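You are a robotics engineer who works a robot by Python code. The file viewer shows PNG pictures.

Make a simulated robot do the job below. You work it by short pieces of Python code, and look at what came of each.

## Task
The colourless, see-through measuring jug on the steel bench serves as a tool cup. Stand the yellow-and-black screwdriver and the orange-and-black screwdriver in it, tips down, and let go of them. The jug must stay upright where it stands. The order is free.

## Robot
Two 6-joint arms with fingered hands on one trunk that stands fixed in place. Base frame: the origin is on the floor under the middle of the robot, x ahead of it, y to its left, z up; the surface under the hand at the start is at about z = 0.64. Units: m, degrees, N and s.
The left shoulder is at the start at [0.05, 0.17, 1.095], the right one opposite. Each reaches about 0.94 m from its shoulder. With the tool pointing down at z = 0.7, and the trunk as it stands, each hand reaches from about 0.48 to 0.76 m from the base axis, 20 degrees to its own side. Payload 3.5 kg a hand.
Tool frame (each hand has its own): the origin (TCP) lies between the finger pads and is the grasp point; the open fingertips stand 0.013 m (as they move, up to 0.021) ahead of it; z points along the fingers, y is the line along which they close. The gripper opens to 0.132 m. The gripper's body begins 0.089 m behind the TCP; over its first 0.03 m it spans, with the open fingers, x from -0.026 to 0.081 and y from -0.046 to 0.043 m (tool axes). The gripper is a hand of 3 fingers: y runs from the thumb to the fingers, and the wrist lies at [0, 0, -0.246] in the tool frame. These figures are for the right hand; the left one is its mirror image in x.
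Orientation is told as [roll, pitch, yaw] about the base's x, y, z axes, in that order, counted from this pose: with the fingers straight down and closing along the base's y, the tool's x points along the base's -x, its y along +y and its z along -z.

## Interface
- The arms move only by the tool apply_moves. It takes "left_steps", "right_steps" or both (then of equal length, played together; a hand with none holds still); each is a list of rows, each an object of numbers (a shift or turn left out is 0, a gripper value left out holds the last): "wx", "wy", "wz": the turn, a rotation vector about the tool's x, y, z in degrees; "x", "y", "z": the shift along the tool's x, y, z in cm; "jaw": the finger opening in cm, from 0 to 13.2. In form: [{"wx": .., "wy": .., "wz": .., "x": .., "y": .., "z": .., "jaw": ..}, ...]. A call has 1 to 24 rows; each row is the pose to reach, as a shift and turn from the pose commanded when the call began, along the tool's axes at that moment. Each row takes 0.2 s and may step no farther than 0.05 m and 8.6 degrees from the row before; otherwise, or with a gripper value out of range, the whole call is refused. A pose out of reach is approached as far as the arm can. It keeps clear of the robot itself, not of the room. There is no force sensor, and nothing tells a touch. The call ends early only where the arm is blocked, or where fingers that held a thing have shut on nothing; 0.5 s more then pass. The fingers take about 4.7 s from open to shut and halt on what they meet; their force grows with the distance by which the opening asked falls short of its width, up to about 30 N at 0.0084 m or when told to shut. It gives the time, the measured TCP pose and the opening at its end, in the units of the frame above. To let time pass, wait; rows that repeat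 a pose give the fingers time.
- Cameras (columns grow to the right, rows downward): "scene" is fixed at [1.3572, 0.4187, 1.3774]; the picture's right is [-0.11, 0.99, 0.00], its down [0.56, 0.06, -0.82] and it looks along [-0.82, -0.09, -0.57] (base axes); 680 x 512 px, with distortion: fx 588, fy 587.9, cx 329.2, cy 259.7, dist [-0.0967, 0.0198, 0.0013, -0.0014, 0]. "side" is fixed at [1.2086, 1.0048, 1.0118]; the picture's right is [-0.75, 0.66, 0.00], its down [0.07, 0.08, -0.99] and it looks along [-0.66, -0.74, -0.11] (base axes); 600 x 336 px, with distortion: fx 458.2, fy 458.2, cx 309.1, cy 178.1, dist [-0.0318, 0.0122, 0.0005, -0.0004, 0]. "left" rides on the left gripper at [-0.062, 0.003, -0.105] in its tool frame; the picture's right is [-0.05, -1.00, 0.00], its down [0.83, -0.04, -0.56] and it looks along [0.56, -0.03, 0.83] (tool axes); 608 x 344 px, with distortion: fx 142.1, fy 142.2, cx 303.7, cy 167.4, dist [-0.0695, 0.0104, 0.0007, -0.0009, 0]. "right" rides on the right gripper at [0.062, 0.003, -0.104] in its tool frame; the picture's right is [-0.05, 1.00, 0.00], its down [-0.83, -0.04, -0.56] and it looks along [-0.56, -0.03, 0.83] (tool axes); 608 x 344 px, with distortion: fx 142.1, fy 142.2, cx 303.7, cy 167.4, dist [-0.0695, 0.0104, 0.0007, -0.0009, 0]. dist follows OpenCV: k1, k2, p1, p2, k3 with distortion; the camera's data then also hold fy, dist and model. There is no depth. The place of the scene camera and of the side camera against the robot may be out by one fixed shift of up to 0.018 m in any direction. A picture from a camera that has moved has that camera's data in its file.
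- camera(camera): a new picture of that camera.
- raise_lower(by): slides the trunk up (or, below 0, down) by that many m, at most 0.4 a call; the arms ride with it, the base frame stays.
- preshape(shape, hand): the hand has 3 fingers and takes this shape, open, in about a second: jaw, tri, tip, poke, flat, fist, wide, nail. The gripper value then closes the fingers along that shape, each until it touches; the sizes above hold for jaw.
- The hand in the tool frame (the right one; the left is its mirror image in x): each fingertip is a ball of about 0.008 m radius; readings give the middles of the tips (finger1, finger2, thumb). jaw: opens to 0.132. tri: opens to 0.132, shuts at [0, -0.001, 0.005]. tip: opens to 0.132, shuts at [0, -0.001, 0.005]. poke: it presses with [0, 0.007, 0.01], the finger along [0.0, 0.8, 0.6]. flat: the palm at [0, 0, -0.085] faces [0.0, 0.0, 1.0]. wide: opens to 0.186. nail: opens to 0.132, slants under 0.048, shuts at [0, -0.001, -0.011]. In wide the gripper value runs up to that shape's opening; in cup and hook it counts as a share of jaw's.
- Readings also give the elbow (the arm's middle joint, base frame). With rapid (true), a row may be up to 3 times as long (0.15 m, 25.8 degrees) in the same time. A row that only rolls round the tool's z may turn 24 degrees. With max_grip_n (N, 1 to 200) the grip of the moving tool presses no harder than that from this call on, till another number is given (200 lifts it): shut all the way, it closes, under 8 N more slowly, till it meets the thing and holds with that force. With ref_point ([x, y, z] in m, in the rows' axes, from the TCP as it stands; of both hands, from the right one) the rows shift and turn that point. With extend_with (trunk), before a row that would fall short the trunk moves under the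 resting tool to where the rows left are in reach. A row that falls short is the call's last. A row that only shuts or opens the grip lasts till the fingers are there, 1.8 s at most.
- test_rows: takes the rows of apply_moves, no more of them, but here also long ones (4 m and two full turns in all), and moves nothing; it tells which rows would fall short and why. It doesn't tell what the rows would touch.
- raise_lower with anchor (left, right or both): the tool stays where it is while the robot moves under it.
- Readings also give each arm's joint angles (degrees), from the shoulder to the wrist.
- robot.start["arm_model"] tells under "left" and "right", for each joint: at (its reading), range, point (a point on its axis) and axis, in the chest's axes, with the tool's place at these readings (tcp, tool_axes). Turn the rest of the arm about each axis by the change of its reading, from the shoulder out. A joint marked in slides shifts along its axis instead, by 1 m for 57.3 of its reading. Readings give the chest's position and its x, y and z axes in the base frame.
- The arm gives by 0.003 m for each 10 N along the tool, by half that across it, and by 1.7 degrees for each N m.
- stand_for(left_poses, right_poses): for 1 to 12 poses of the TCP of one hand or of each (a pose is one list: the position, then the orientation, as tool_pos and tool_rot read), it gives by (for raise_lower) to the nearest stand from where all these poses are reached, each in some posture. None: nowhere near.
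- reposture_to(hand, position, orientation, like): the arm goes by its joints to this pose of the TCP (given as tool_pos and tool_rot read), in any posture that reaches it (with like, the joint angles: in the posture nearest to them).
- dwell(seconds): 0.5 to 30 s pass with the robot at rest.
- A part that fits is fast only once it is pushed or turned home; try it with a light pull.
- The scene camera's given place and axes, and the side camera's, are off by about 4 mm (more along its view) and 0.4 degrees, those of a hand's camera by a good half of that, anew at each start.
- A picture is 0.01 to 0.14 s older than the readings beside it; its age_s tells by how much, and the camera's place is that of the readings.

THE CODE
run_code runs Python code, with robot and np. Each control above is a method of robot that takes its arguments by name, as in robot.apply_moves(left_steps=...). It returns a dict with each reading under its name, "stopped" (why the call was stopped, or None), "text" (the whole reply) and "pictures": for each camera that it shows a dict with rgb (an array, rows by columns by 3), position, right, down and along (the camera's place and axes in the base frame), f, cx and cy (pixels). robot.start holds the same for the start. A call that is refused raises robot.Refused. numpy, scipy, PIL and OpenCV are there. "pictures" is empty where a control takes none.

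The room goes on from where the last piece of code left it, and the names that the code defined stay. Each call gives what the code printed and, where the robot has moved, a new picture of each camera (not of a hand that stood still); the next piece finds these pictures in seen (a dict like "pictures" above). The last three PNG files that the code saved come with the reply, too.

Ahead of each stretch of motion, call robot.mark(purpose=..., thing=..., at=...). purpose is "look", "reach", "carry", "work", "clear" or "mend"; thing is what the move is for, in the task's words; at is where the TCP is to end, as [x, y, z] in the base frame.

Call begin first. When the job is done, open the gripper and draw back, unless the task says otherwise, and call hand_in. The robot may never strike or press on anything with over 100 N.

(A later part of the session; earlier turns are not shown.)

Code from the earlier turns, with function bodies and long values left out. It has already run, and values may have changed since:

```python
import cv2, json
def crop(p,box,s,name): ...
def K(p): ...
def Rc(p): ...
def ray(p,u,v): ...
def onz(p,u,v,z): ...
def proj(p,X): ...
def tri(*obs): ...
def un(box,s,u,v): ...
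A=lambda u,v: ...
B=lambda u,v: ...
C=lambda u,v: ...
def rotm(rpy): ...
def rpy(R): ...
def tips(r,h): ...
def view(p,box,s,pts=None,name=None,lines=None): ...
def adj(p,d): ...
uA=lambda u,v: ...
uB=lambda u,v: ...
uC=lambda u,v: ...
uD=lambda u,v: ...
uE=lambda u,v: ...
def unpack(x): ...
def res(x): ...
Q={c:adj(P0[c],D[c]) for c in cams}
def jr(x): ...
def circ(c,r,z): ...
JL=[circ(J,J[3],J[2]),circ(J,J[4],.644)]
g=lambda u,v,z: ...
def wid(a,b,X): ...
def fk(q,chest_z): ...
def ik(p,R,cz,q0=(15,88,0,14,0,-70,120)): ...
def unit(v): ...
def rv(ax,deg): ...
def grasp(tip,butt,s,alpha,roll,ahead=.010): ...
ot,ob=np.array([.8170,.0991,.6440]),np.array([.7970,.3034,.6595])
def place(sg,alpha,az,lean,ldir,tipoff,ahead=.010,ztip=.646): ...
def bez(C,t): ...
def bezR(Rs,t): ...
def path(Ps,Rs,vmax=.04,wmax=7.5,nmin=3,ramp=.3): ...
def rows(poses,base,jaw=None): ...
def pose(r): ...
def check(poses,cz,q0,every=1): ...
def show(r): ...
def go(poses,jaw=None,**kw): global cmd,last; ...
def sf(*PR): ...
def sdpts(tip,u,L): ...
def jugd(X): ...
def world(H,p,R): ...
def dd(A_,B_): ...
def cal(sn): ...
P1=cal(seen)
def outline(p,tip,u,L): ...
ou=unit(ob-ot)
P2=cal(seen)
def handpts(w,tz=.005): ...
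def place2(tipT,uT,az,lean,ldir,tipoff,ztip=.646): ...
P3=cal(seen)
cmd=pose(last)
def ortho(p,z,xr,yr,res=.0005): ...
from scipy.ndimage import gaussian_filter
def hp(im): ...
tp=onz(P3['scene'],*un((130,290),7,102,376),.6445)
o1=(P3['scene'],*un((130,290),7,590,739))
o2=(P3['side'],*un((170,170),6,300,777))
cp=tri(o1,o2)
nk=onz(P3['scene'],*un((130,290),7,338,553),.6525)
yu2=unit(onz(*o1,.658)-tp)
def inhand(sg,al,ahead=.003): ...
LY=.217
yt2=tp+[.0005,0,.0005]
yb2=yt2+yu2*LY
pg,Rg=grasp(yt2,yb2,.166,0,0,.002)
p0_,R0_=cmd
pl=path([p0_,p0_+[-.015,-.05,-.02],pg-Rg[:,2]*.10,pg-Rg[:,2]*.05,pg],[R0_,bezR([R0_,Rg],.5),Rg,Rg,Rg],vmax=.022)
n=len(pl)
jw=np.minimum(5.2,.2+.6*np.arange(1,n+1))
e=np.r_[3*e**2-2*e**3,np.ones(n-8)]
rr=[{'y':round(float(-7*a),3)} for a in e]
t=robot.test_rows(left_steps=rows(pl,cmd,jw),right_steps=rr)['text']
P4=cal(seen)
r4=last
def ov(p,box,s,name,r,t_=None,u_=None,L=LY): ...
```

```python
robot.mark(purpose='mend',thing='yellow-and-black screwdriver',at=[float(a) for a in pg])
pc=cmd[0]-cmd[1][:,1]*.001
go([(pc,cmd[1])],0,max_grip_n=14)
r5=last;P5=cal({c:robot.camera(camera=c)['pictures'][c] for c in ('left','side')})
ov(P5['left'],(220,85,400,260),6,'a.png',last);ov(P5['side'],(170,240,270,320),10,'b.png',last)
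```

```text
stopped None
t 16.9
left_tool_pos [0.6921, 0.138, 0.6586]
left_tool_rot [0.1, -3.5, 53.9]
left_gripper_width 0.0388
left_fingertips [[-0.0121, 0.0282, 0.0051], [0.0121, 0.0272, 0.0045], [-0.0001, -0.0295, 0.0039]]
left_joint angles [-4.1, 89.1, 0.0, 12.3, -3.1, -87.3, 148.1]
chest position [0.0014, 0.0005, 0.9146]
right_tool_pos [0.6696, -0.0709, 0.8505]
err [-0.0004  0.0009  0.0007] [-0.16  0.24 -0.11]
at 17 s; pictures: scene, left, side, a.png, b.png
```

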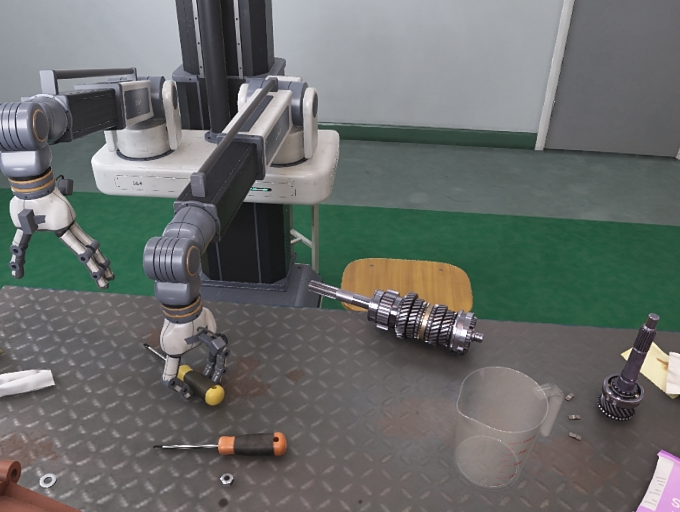

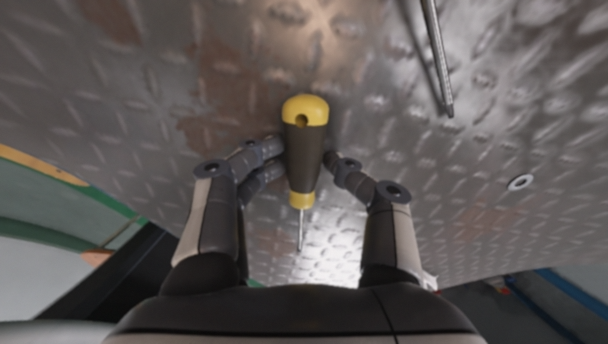

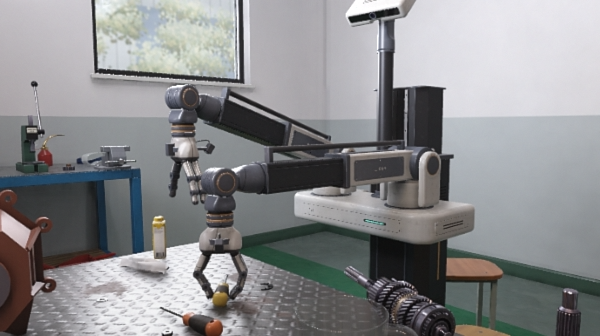

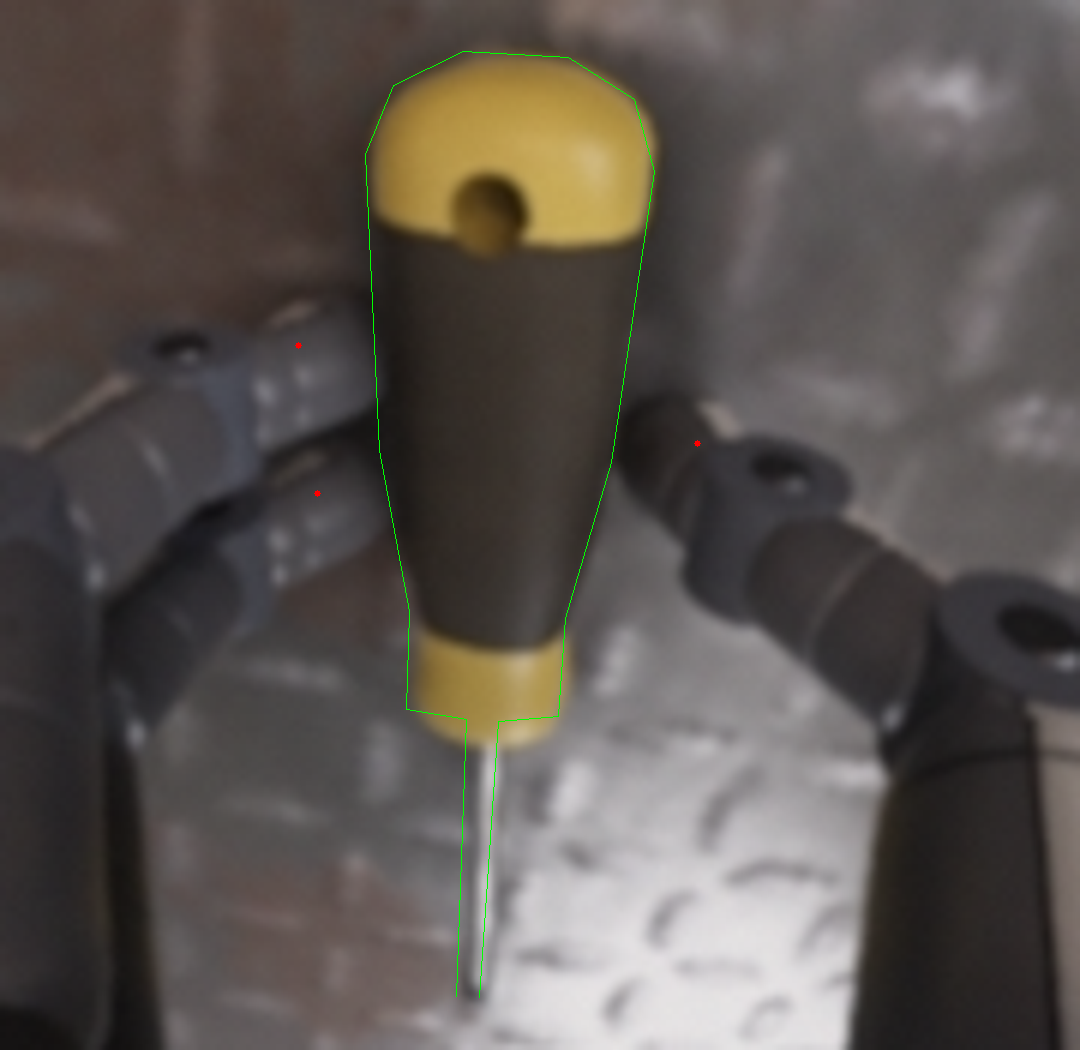

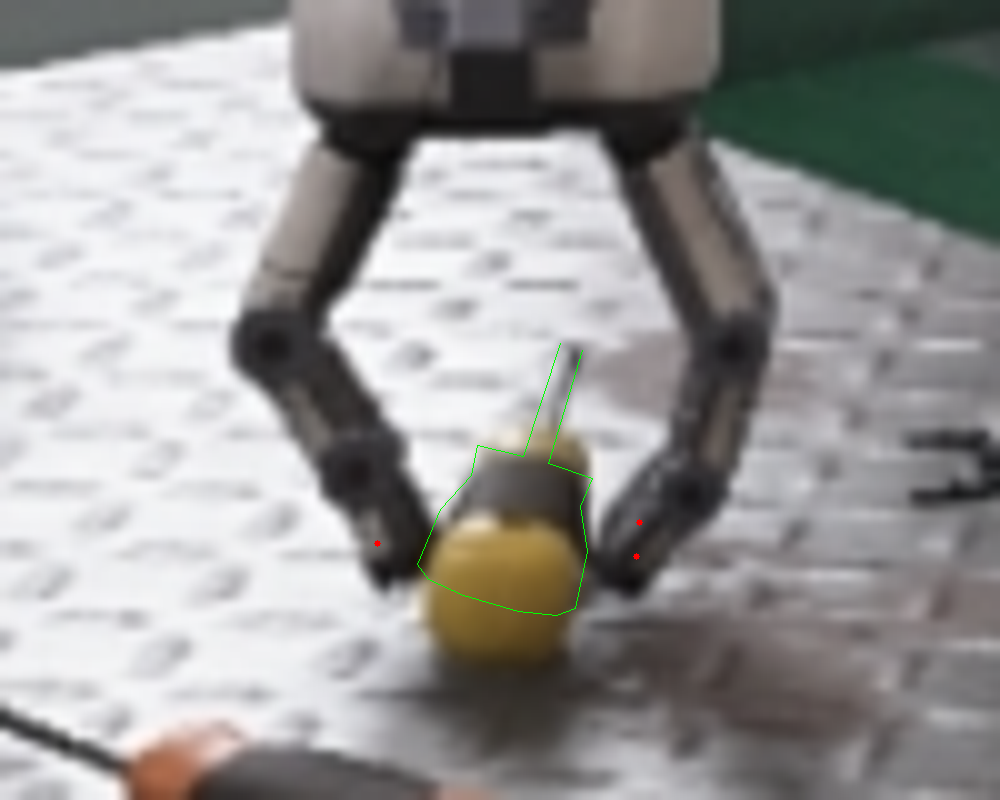

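```python
rc=robot.camera(camera='left');print(rc['text'])
P5=cal({'left':rc['pictures']['left'],'side':robot.camera(camera='side')['pictures']['side']})
print(robot.test_rows(left_steps=[{}])['text'])
ov(P5['left'],(220,85,400,260),6,'a.png',rc if 'left_fingertips' in rc else last);ov(P5['side'],(170,240,270,320),10,'b.png',rc if 'left_fingertips' in rc else last)
```

```text
taken
every row is in reach
left fingertips at the last pose, as now bent (base frame): [[0.681, 0.161, 0.653], [0.667, 0.141, 0.652], [0.713, 0.123, 0.654]]
at 17 s; pictures: scene, side, a.png, b.png
```

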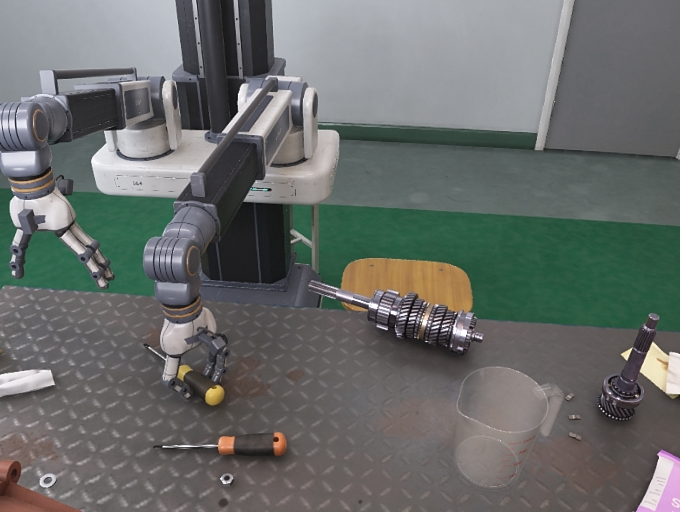

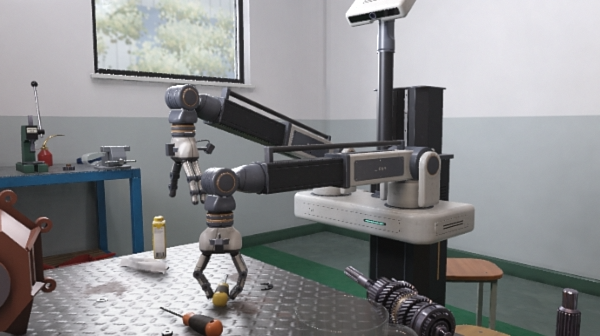

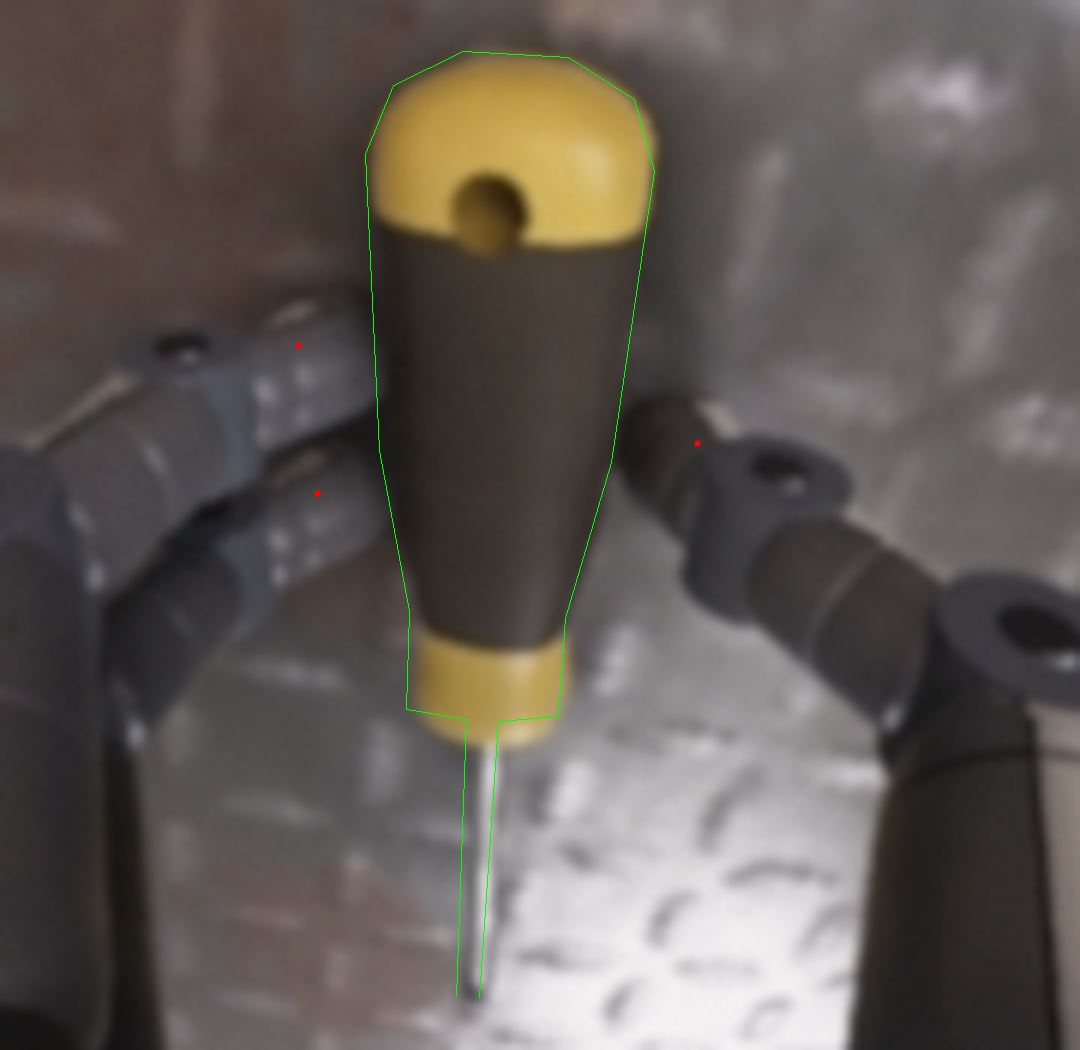

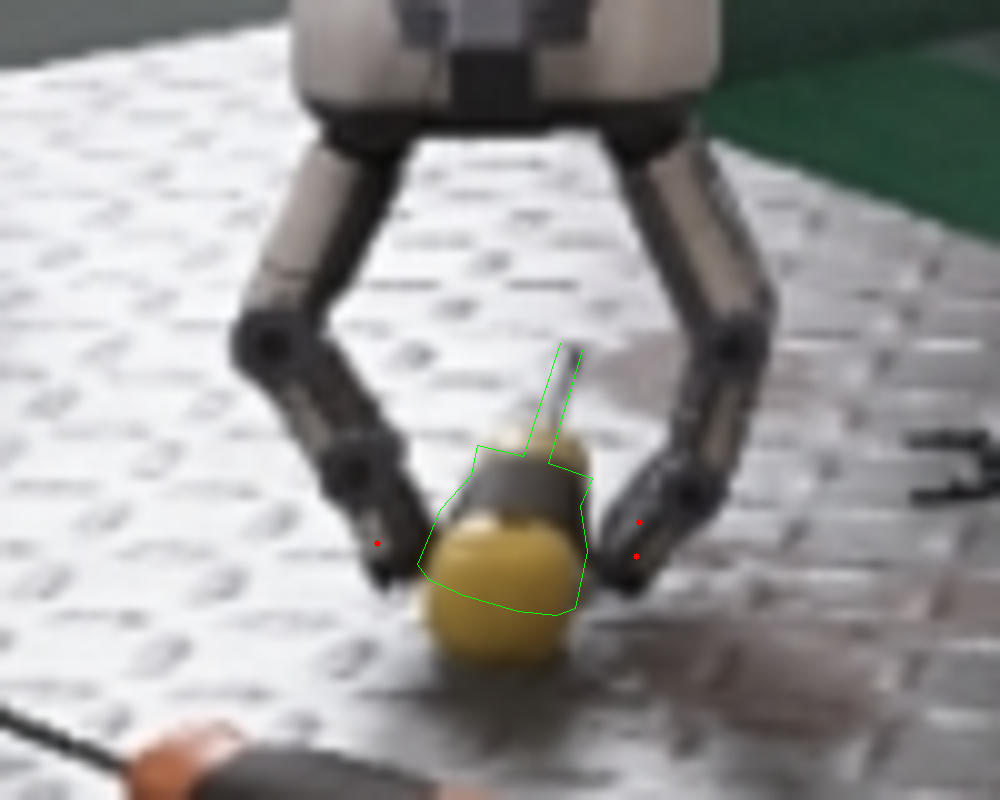

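```python
tT,uT_=inhand(.166,0)
pf,Rf,_,_=place2(tT,uT_,55,18,65,-.01)
robot.mark(purpose='carry',thing='yellow-and-black screwdriver',at=[float(a) for a in pf])
p0_,R0_=cmd
go([(p0_+[0,0,h],R0_) for h in (0,.002,.007,.013,.02,.026)],0,max_grip_n=14)
r6=last;P6=cal({c:robot.camera(camera=c)['pictures'][c] for c in ('left','side','scene')})
ov(P6['left'],(220,85,400,260),6,'a.png',last,yt2+[0,0,.026]);ov(P6['side'],(170,230,270,310),10,'b.png',last,yt2+[0,0,.026]);ov(P6['scene'],(130,310,270,410),7,'c.png',last,yt2+[0,0,.026])
```

```text
stopped None
t 18.8
left_tool_pos [0.6921, 0.1378, 0.6842]
left_tool_rot [0.1, -3.6, 53.9]
left_gripper_width 0.0268
left_fingertips [[-0.0126, 0.021, 0.0047], [0.0127, 0.021, 0.0048], [0.0001, -0.0233, 0.0029]]
left_joint angles [-4.2, 91.4, 0.0, 12.2, -3.1, -89.6, 148.0]
chest position [0.0014, 0.0005, 0.9146]
right_tool_pos [0.6697, -0.0709, 0.8505]
err [-0.0004  0.0007  0.0003] [-0.08  0.18 -0.11]
at 19 s; pictures: scene, left, side, a.png, b.png, c.png
```

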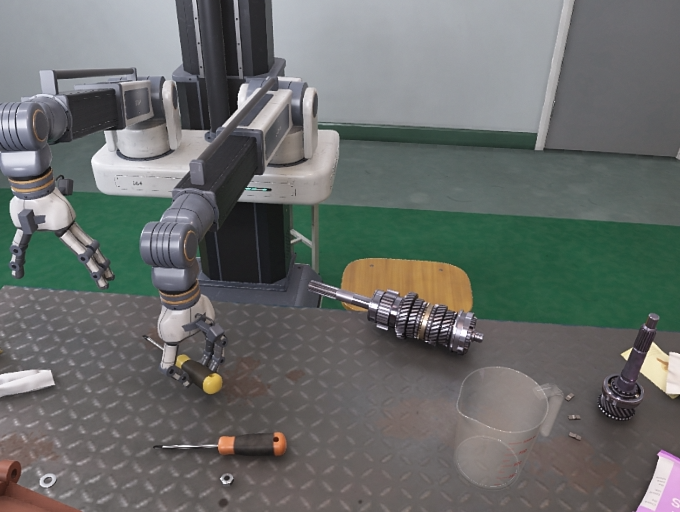

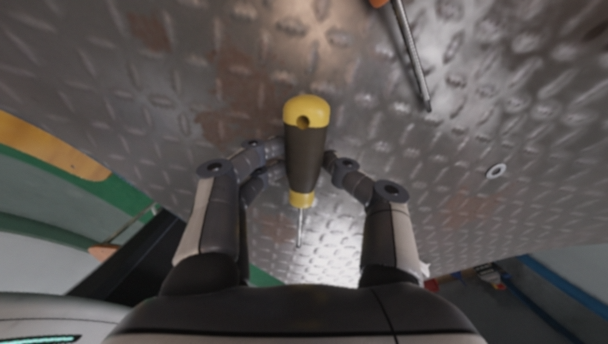

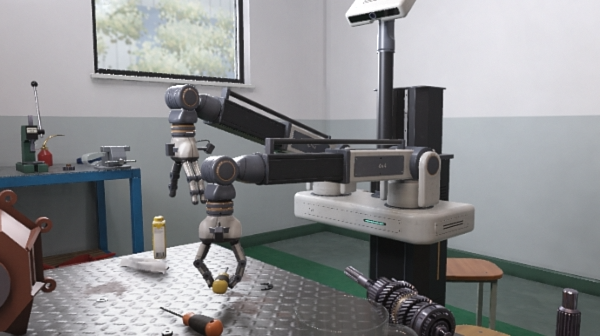

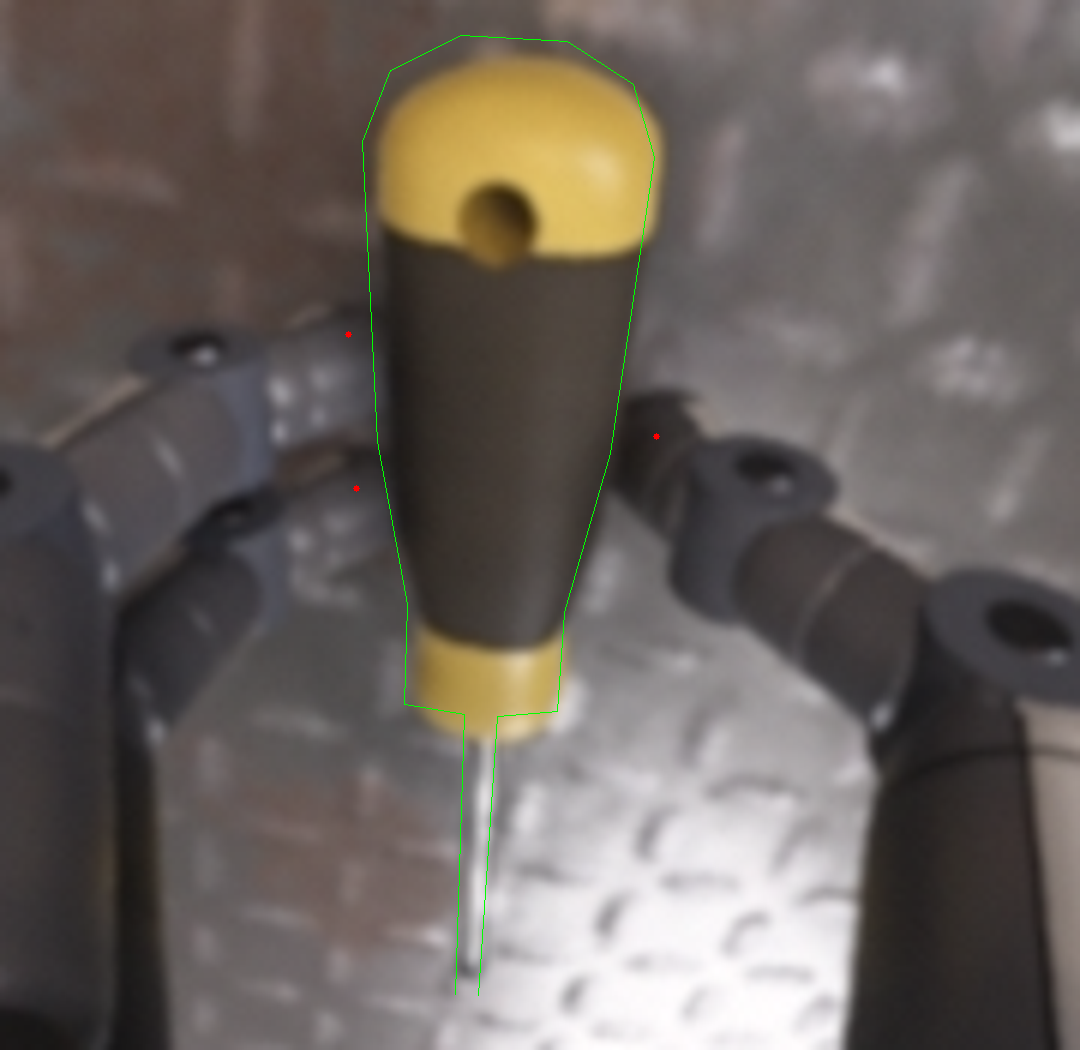

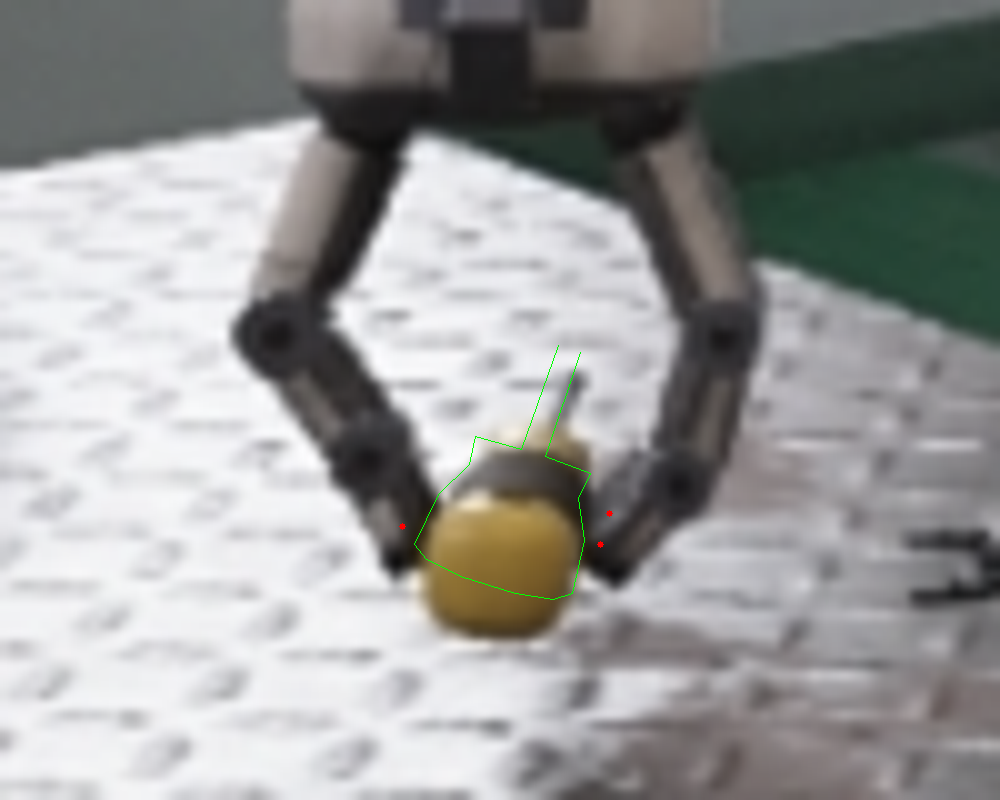

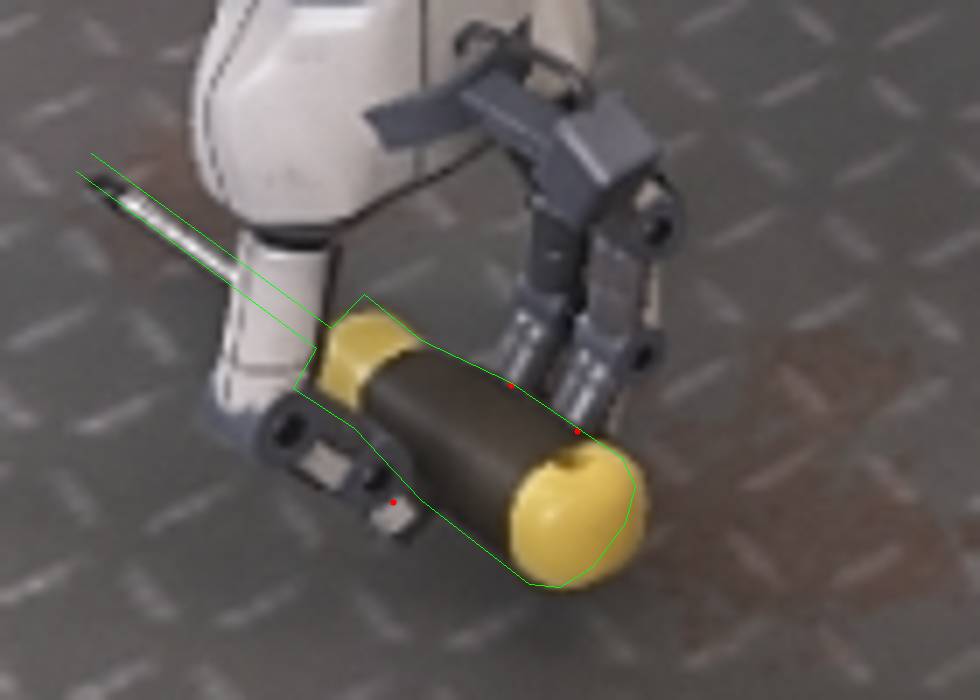

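```python
r=robot.dwell(seconds=.6);show(r)
P7=cal({c:robot.camera(camera=c)['pictures'][c] for c in ('left','side','scene')})
def shift(pa,pb,box):
    a=np.asarray(pa['rgb'],np.float32).mean(2)[box[1]:box[3],box[0]:box[2]];b=np.asarray(pb['rgb'],np.float32).mean(2)[box[1]:box[3],box[0]:box[2]]
    return cv2.findTransformECC(a,b,np.eye(2,3,dtype=np.float32),cv2.MOTION_TRANSLATION,(3,100,1e-6),None,1)[1][:,2]
print(shift(P6['left'],P7['left'],(288,232,310,254)),shift(P6['left'],P7['left'],(280,90,335,135)),shift(P6['scene'],P7['scene'],(138,330,160,348)))
ov(P7['left'],(220,85,400,260),6,'a.png',r,yt2+[0,0,.026]);ov(P7['side'],(170,230,270,310),10,'b.png',r,yt2+[0,0,.026])
```

```text
stopped None
t 19.4
left_tool_pos [0.6922, 0.1378, 0.684]
left_tool_rot [0.1, -3.6, 53.9]
left_gripper_width 0.0268
left_fingertips [[-0.0126, 0.021, 0.0047], [0.0127, 0.021, 0.0048], [0.0001, -0.0233, 0.0029]]
left_joint angles [-4.2, 91.4, 0.0, 12.2, -3.1, -89.6, 148.0]
chest position [0.0015, 0.0005, 0.9146]
right_tool_pos [0.6697, -0.0709, 0.8505]
[0.00373033 0.03143001] [-0.01923301  0.02696316] [0.01103679 0.07027523]
at 19 s; pictures: scene, side, a.png, b.png
```

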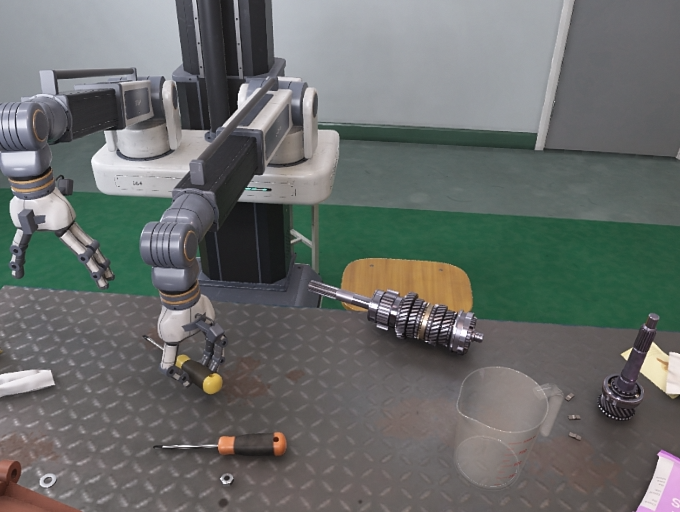

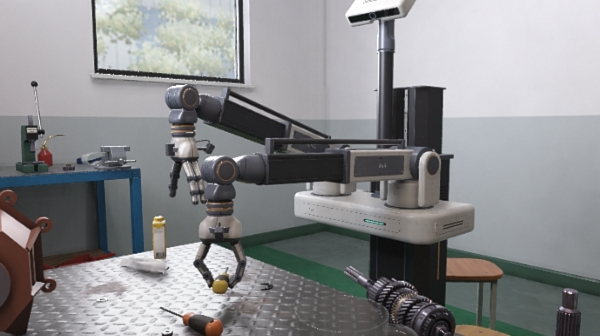

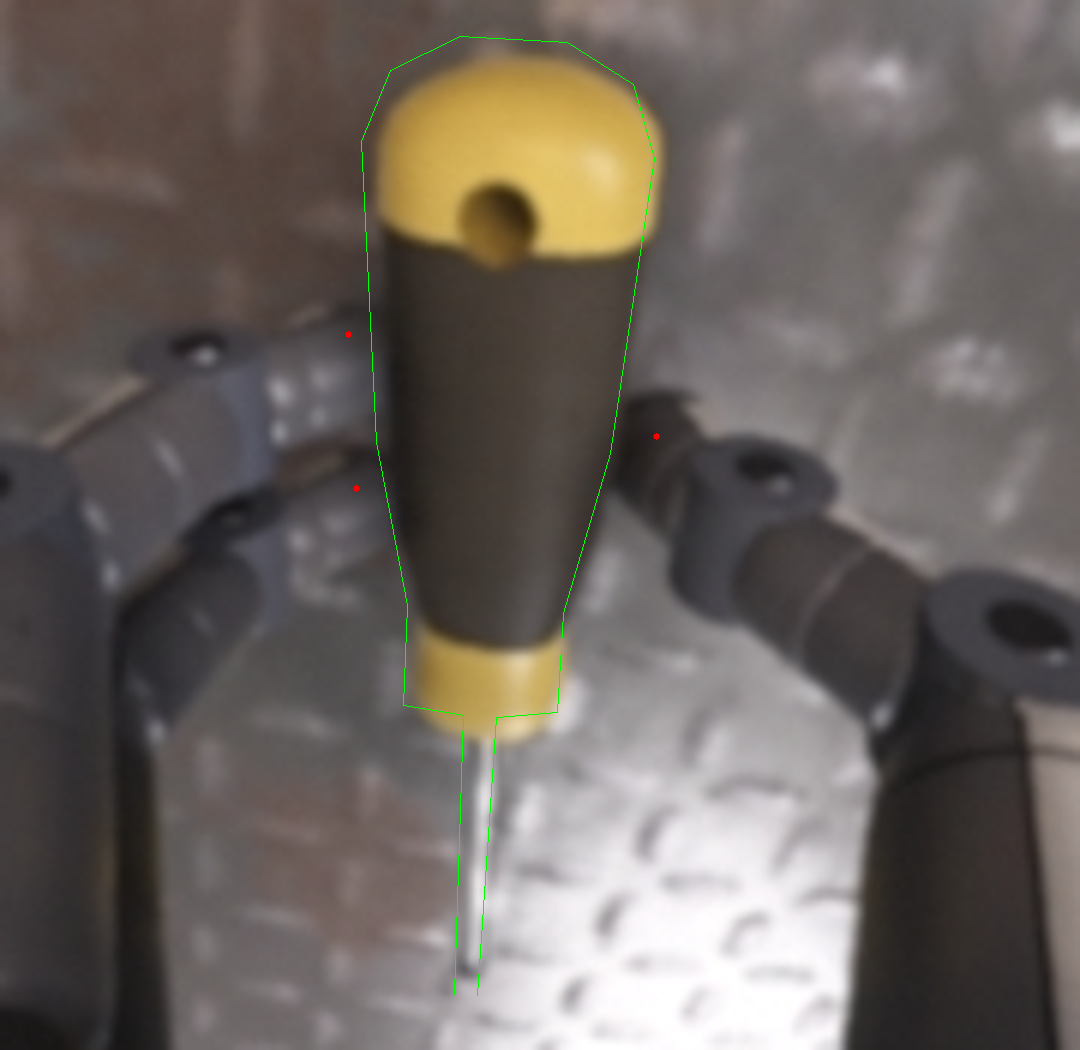

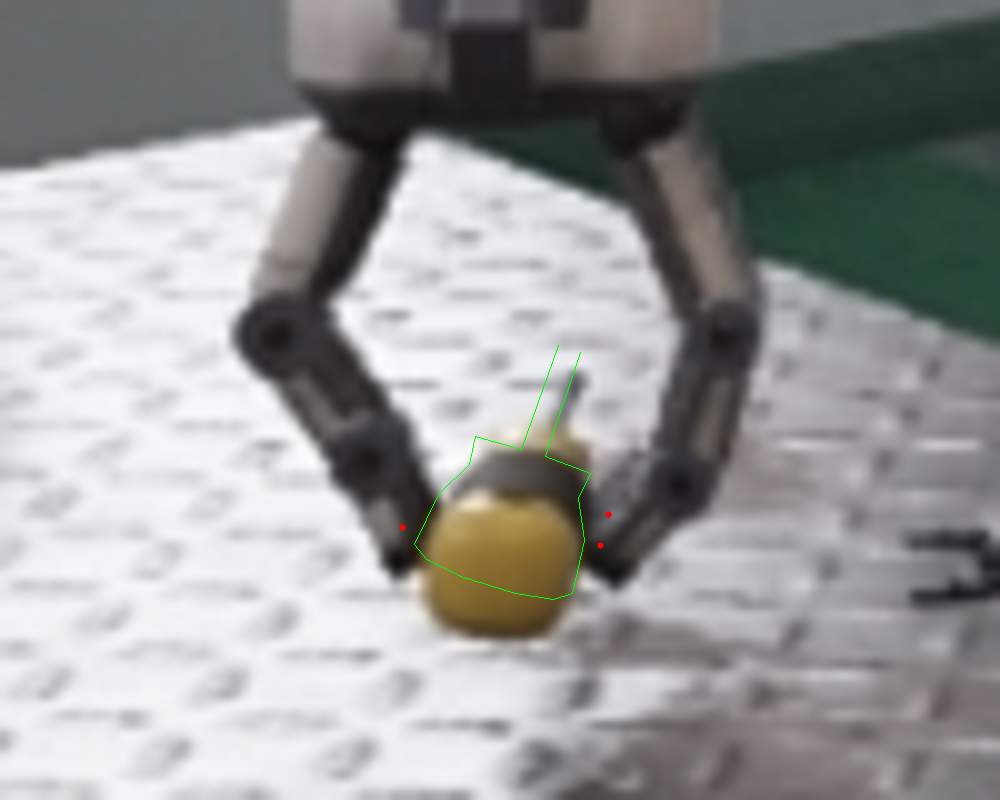

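```python
tT,uT_=inhand(.166,2,.002)
pf,Rf,_,_=place2(tT,uT_,54,20,62,-.018)
pa,Ra,_,_=place2(tT,uT_,54,13,62,-.008,ztip=.810)
Rm=bezR([cmd[1],Ra],.8)
pl=path([cmd[0],cmd[0]+[0,.03,.14],pa+[-.03,-.18,.04],pa],[cmd[1],bezR([cmd[1],Ra],.2),Rm,Ra],vmax=.038)
check(pl,.9146,last['left_joint angles'],2)
print([((p+R@tT)[2].round(3),round(jugd(sdpts(p+R@tT,R@uT_,LY)),3)) for p,R in pl])
t=robot.test_rows(left_steps=rows(pl,cmd))['text'];print(len(pl),t)
robot.mark(purpose='carry',thing='yellow-and-black screwdriver',at=[float(a) for a in pf])
if t.startswith('every row') and min(jugd(sdpts(p+R@tT,R@uT_,LY)) for p,R in pl)>.02: go(pl)
```

```text
0 [0.693 0.139 0.692] [ -4.3  92.    0.   12.3  -3.9 -89.6 148.3]
2 [0.694 0.15  0.721] [ -4.5  94.5   0.   11.9  -6.8 -90.2 148.3]
4 [0.699 0.176 0.763] [ -4.   98.    0.   11.6 -11.8 -90.4 147.3]
6 [0.71  0.222 0.814] [ -2.4 101.8   0.   11.3 -18.5 -88.7 145.1]
8 [0.723 0.279 0.863] [  0.2 104.7   0.   11.2 -25.2 -84.7 142.3]
10 [0.738 0.34  0.903] [  3.7 106.3   0.   11.3 -31.  -78.5 139.8]
12 [0.753 0.406 0.937] [  7.9 106.7   0.   11.6 -35.9 -70.5 138.1]
14 [0.769 0.476 0.962] [ 12.7 105.8   0.   12.2 -40.2 -61.  137.8]
16 [0.783 0.543 0.976] [ 17.4 104.    0.   13.1 -44.2 -51.4 139.1]
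18 [0.792 0.592 0.977] [ 20.9 102.1   0.   13.9 -47.6 -44.4 141.2]
20 [0.798 0.622 0.974] [ 23.1 100.7   0.   14.5 -50.  -40.3 143.1]
21 [0.799 0.63  0.972] [ 23.6 100.2   0.   14.7 -50.6 -39.2 143.7]
[(np.float64(0.671), np.float64(0.375)), (np.float64(0.679), np.float64(0.37)), (np.float64(0.69), np.float64(0.361)), (np.float64(0.702), np.float64(0.348)), (np.float64(0.715), np.float64(0.331)), (np.float64(0.729), np.float64(0.311)), (np.float64(0.744), np.float64(0.289)), (np.float64(0.756), np.float64(0.268)), (np.float64(0.768), np.float64(0.248)), (np.float64(0.778), np.float64(0.231)), (np.float64(0.788), np.float64(0.217)), (np.float64(0.797), np.float64(0.205)), (np.float64(0.804), np.float64(0.189)), (np.float64(0.811), np.float64(0.167)), (np.float64(0.816), np.float64(0.14)), (np.float64(0.819), np.float64(0.102)), (np.float64(0.82), np.float64(0.066)), (np.float64(0.819), np.float64(0.04)), (np.float64(0.817), np.float64(0.031)), (np.float64(0.815), np.float64(0.037)), (np.float64(0.812), np.float64(0.046)), (np.float64(0.81), np.float64(0.053))]
22 every row is in reach
left fingertips at the last pose, as now bent (base frame): [[0.785, 0.649, 0.982], [0.782, 0.643, 0.959], [0.819, 0.62, 0.972]]
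stopped None
t 24.3
left_tool_pos [0.7977, 0.631, 0.9726]
left_tool_rot [-6.4, -75.1, 60.8]
left_gripper_width 0.0269
left_fingertips [[-0.0126, 0.021, 0.0047], [0.0127, 0.021, 0.0048], [0.0001, -0.0233, 0.0029]]
left_joint angles [23.8, 100.4, 0.0, 14.6, -50.6, -39.1, 143.6]
chest position [0.0014, 0.0009, 0.9146]
right_tool_pos [0.6696, -0.0705, 0.8505]
err [-0.0014  0.0011  0.0003] [0.12 0.04 0.22]
at 24 s; pictures: scene, left, side
```

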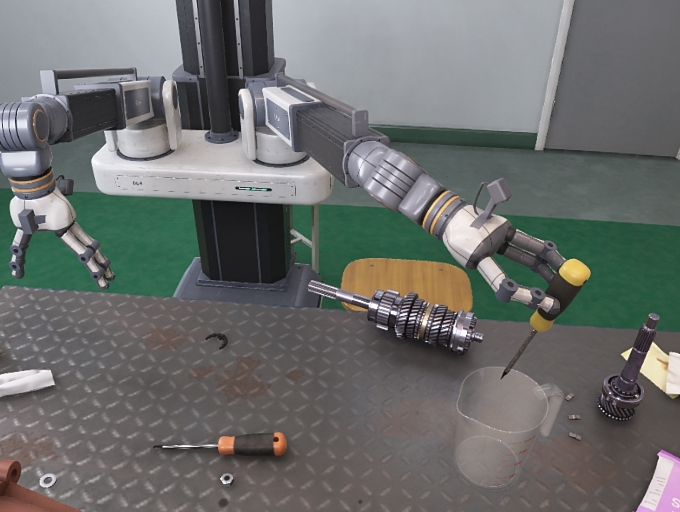

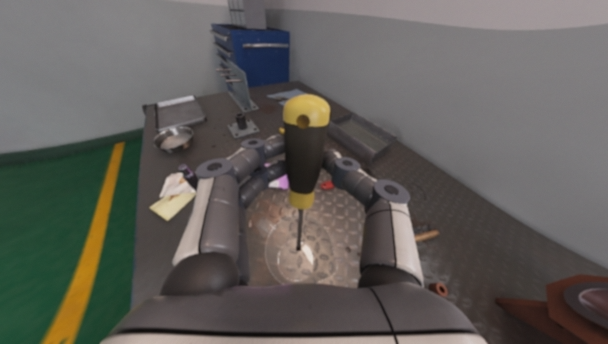

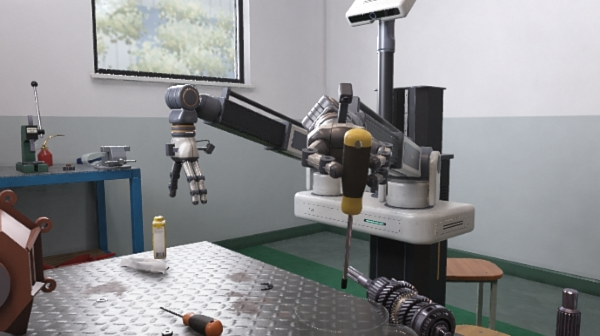

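```python
P8=cal(seen);r8=last
def ov2(p,box,s,name,r,L):
    pp,R=pose(r);view(p,box,s,tips(r,'left'),name,[outline(p,pp+R@tT,R@uT_,L)]+JL)
ov2(P8['left'],(240,190,370,300),8,'a.png',last,LY);ov2(P8['side'],(280,110,420,336),5,'b.png',last,LY);ov2(P8['scene'],(440,210,610,440),5,'c.png',last,LY)
```

```text
at 24 s; pictures: a.png, b.png, c.png
```

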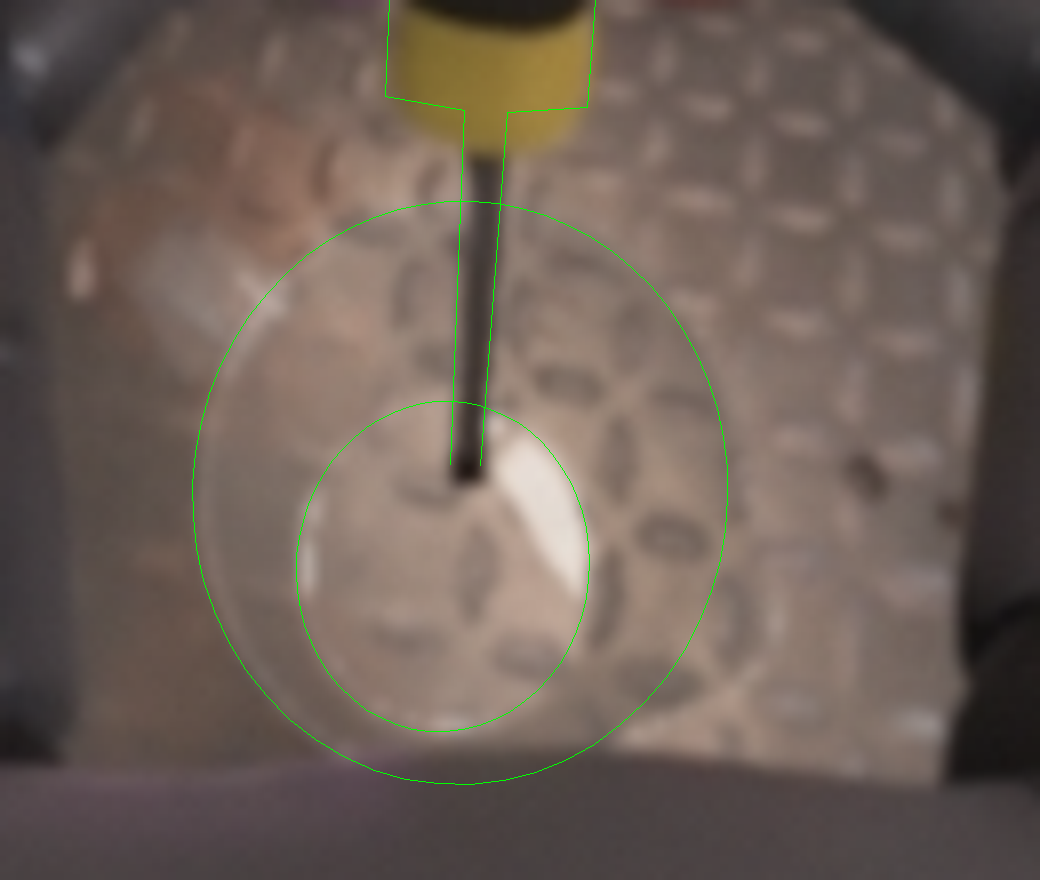

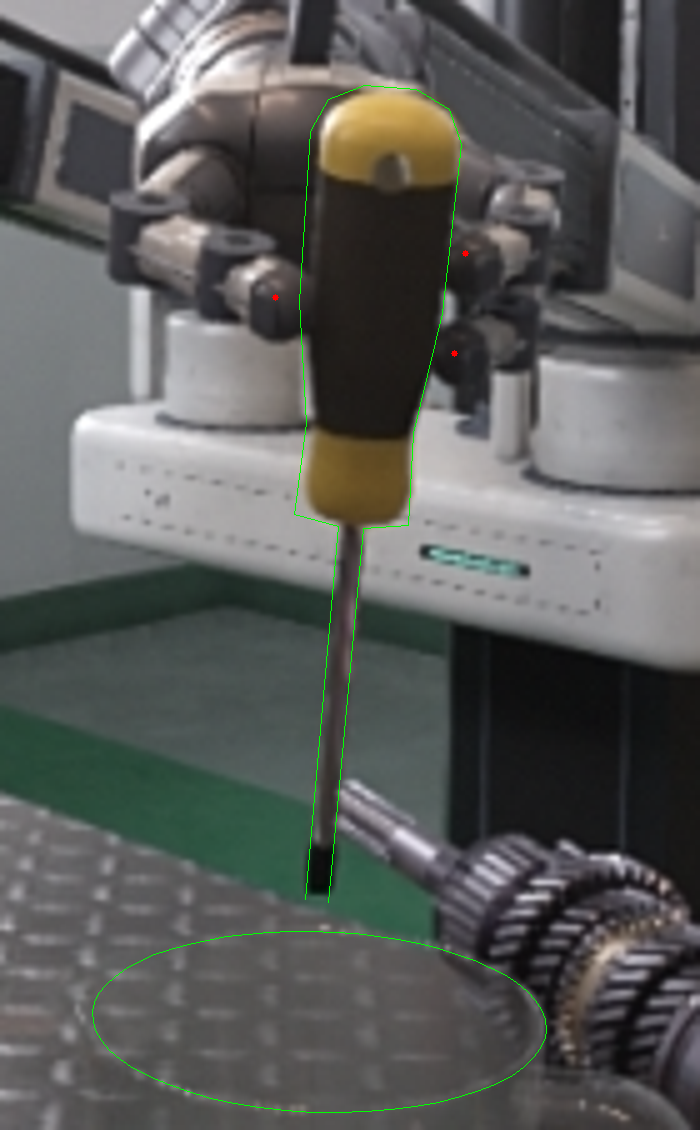

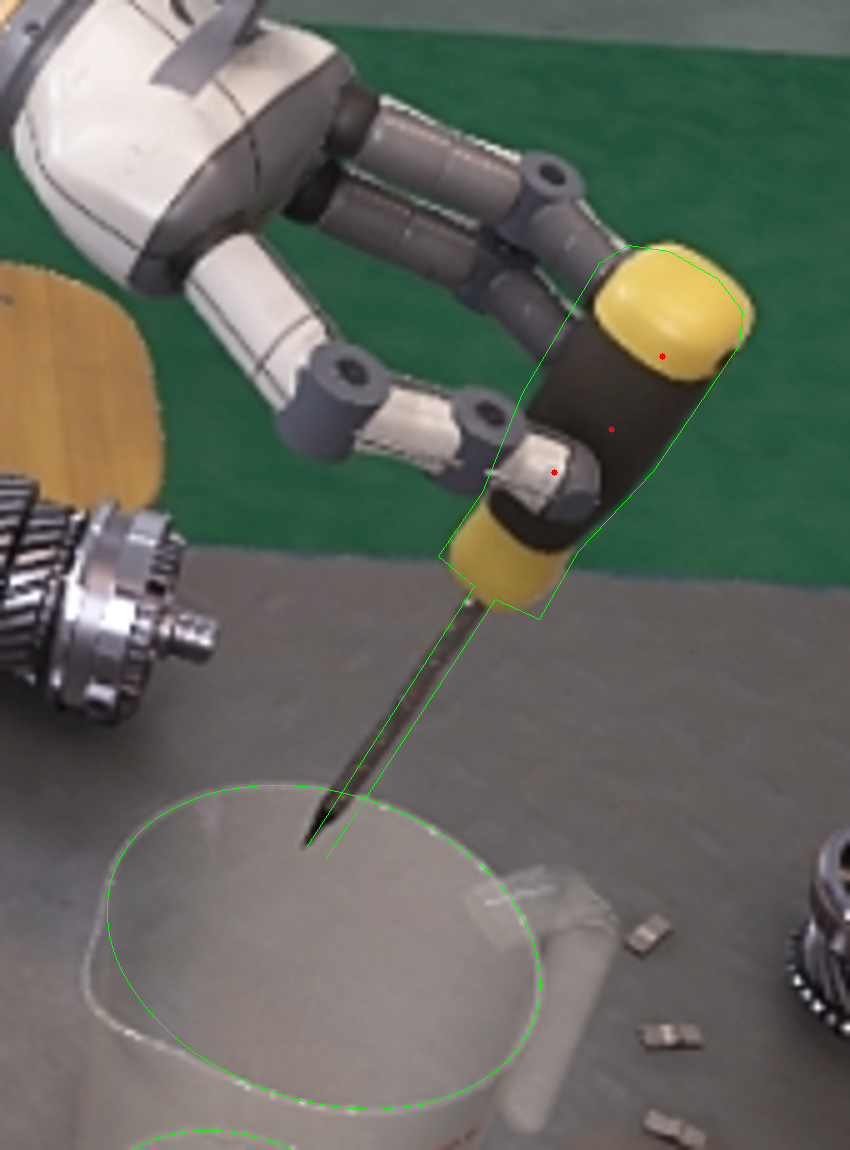

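```python
pp,R=pose(last)
sc=lambda u,v:(P8['scene'],*un((440,210),5,u,v));sd=lambda u,v:(P8['side'],*un((280,110),5,u,v))
for n,a,b in [('tk',sc(352,372),sd(147,203)),('td',sc(490,410),sd(238,241)),('fk',sc(551,173),sd(532,170)),('tip',sc(304,847),sd(317,896)),('neck',sc(481,594),sd(351,522))]:
    X,e=tri(a,b);print(n,(R.T@(X-pp)).round(4),e)
def hub(Pn,rn,box,s,u,v,x):
    o,d=ray(Pn['left'],*un(box,s,u,v));p_,R_=pose(rn);o=R_.T@(o-p_);d=R_.T@d;return (o+d*(x-o[0])/d[0]).round(4)
print('open51',hub(P4,r4,(220,85),6,105,349,-.023),hub(P4,r4,(220,85),6,845,474,-.0115),hub(P4,r4,(0,0),1,198,170,-.024),hub(P4,r4,(0,0),1,403,193,-.0125))
print('held',hub(P6,r6,(220,85),6,198,347,-.023),hub(P6,r6,(220,85),6,765,466,-.0115),hub(P6,r6,(0,0),1,214,167,-.024),hub(P6,r6,(220,85),6,1030,622,-.0125))
def handpts(w):
    out=[];k=(w-.027)/(.051-.027)
    for x0,sg,r in ((-.0125,1,.0085),(.0125,1,.0085),(0,-1,.0095)):
        ch=np.array([[x0,sg*(w/2+.0085),.005],[x0,sg*(.0355+.011*k),-.009-.002*k],[x0,sg*(.050+.007*k),-.035-.004*k],[x0,sg*.03,-.088]])
        for i in range(3):
            for t in np.linspace(0,1,8): out.append(np.r_[ch[i]*(1-t)+ch[i+1]*t,r+.0005*i])
        for c,rr in ((ch[1],r),(ch[2],r+.001)):
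            for a in np.linspace(0,2*np.pi,12,endpoint=False):
                for e in (-1,1): out.append(np.r_[c+[e*(rr+.002),rr*np.cos(a),rr*np.sin(a)],.0005])
    for z in (-.11,-.13):
        for y in (-.02,0,.02): out.append([0,y,z,.03])
    for z in (-.17,-.2,-.246): out.append([0,0,z,.045])
    return np.array(out)
tT,uT_=inhand(.166,1,.002)
for az,ld in [(54,70),(54,62),(54,54)]:
  for off in (-.005,-.015,-.025,-.033):
    for lean in np.arange(10,35,.25):
        p,R,tip,u=place2(tT,uT_,az,lean,ld,off,.648)
        if jugd(sdpts(tip,u,LY))<.005: break
    print(az,ld,off,lean,round(jugd(world(handpts(.027),p,R)),4),round(jugd(world(handpts(.04),p,R)),4),round(jugd(world(handpts(.052),p,R)),4),ik(p,R,.914,last['left_joint angles']).round(1))
```

```text
tk [-0.0083 -0.0493 -0.0434] [0.0006, 0.0006]
td [-0.0078 -0.0299 -0.0158] [0.0005, 0.0005]
fk [-0.0192  0.0488 -0.0432] [0.0001, 0.0001]
tip [0.1673 0.0005 0.0043] [0.0004, 0.0004]
neck [ 0.0592 -0.0003  0.0035] [0.0008, 0.0008]
open51 [-0.023   0.0418 -0.0245] [-0.0115 -0.0382 -0.0235] [-0.024   0.0466 -0.0556] [-0.0125 -0.0512 -0.0525]
held [-0.023   0.0315 -0.0242] [-0.0115 -0.03   -0.0236] [-0.024   0.0398 -0.0537] [-0.0125 -0.0473 -0.0498]
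54 70 -0.005 17.25 -0.0012 -0.0007 -0.0009 [ 24.9  87.2   0.   14.7 -60.5 -32.1 160.5]
54 70 -0.015 20.5 -0.0014 -0.0031 -0.0046 [ 25.   88.    0.   14.9 -54.1 -33.9 155.6]
54 70 -0.025 23.75 -0.0002 -0.0038 -0.008 [ 25.2  88.8   0.   15.  -48.5 -35.9 151.4]
54 70 -0.033 26.25 -0.0008 -0.0046 -0.0076 [ 25.3  89.4   0.   15.2 -44.6 -37.7 148.6]
54 62 -0.005 17.25 0.0016 0.0005 0.0 [ 24.5  87.4   0.   15.  -59.7 -32.7 157.6]
54 62 -0.015 20.5 0.0021 -0.0013 -0.0029 [ 24.7  88.3   0.   15.1 -53.4 -34.6 152.3]
54 62 -0.025 23.75 0.0025 -0.0015 -0.005 [ 24.8  89.    0.   15.3 -47.8 -36.7 147.7]
54 62 -0.033 26.25 0.0012 -0.0006 -0.0043 [ 25.   89.6   0.   15.5 -43.9 -38.5 144.6]
54 54 -0.005 17.25 0.0054 0.0027 0.0019 [ 24.1  87.5   0.   15.2 -59.7 -33.3 155.3]
54 54 -0.015 20.5 0.0047 0.0019 -0.0003 [ 24.3  88.3   0.   15.3 -53.4 -35.1 149.6]
54 54 -0.025 23.75 0.0048 0.0015 -0.0018 [ 24.4  89.1   0.   15.5 -47.8 -37.2 144.7]
54 54 -0.033 26.25 0.0054 0.0022 -0.0016 [ 24.6  89.7   0.   15.7 -44.  -39.  141.3]
at 24 s; pictures: none, as the robot has not moved
```

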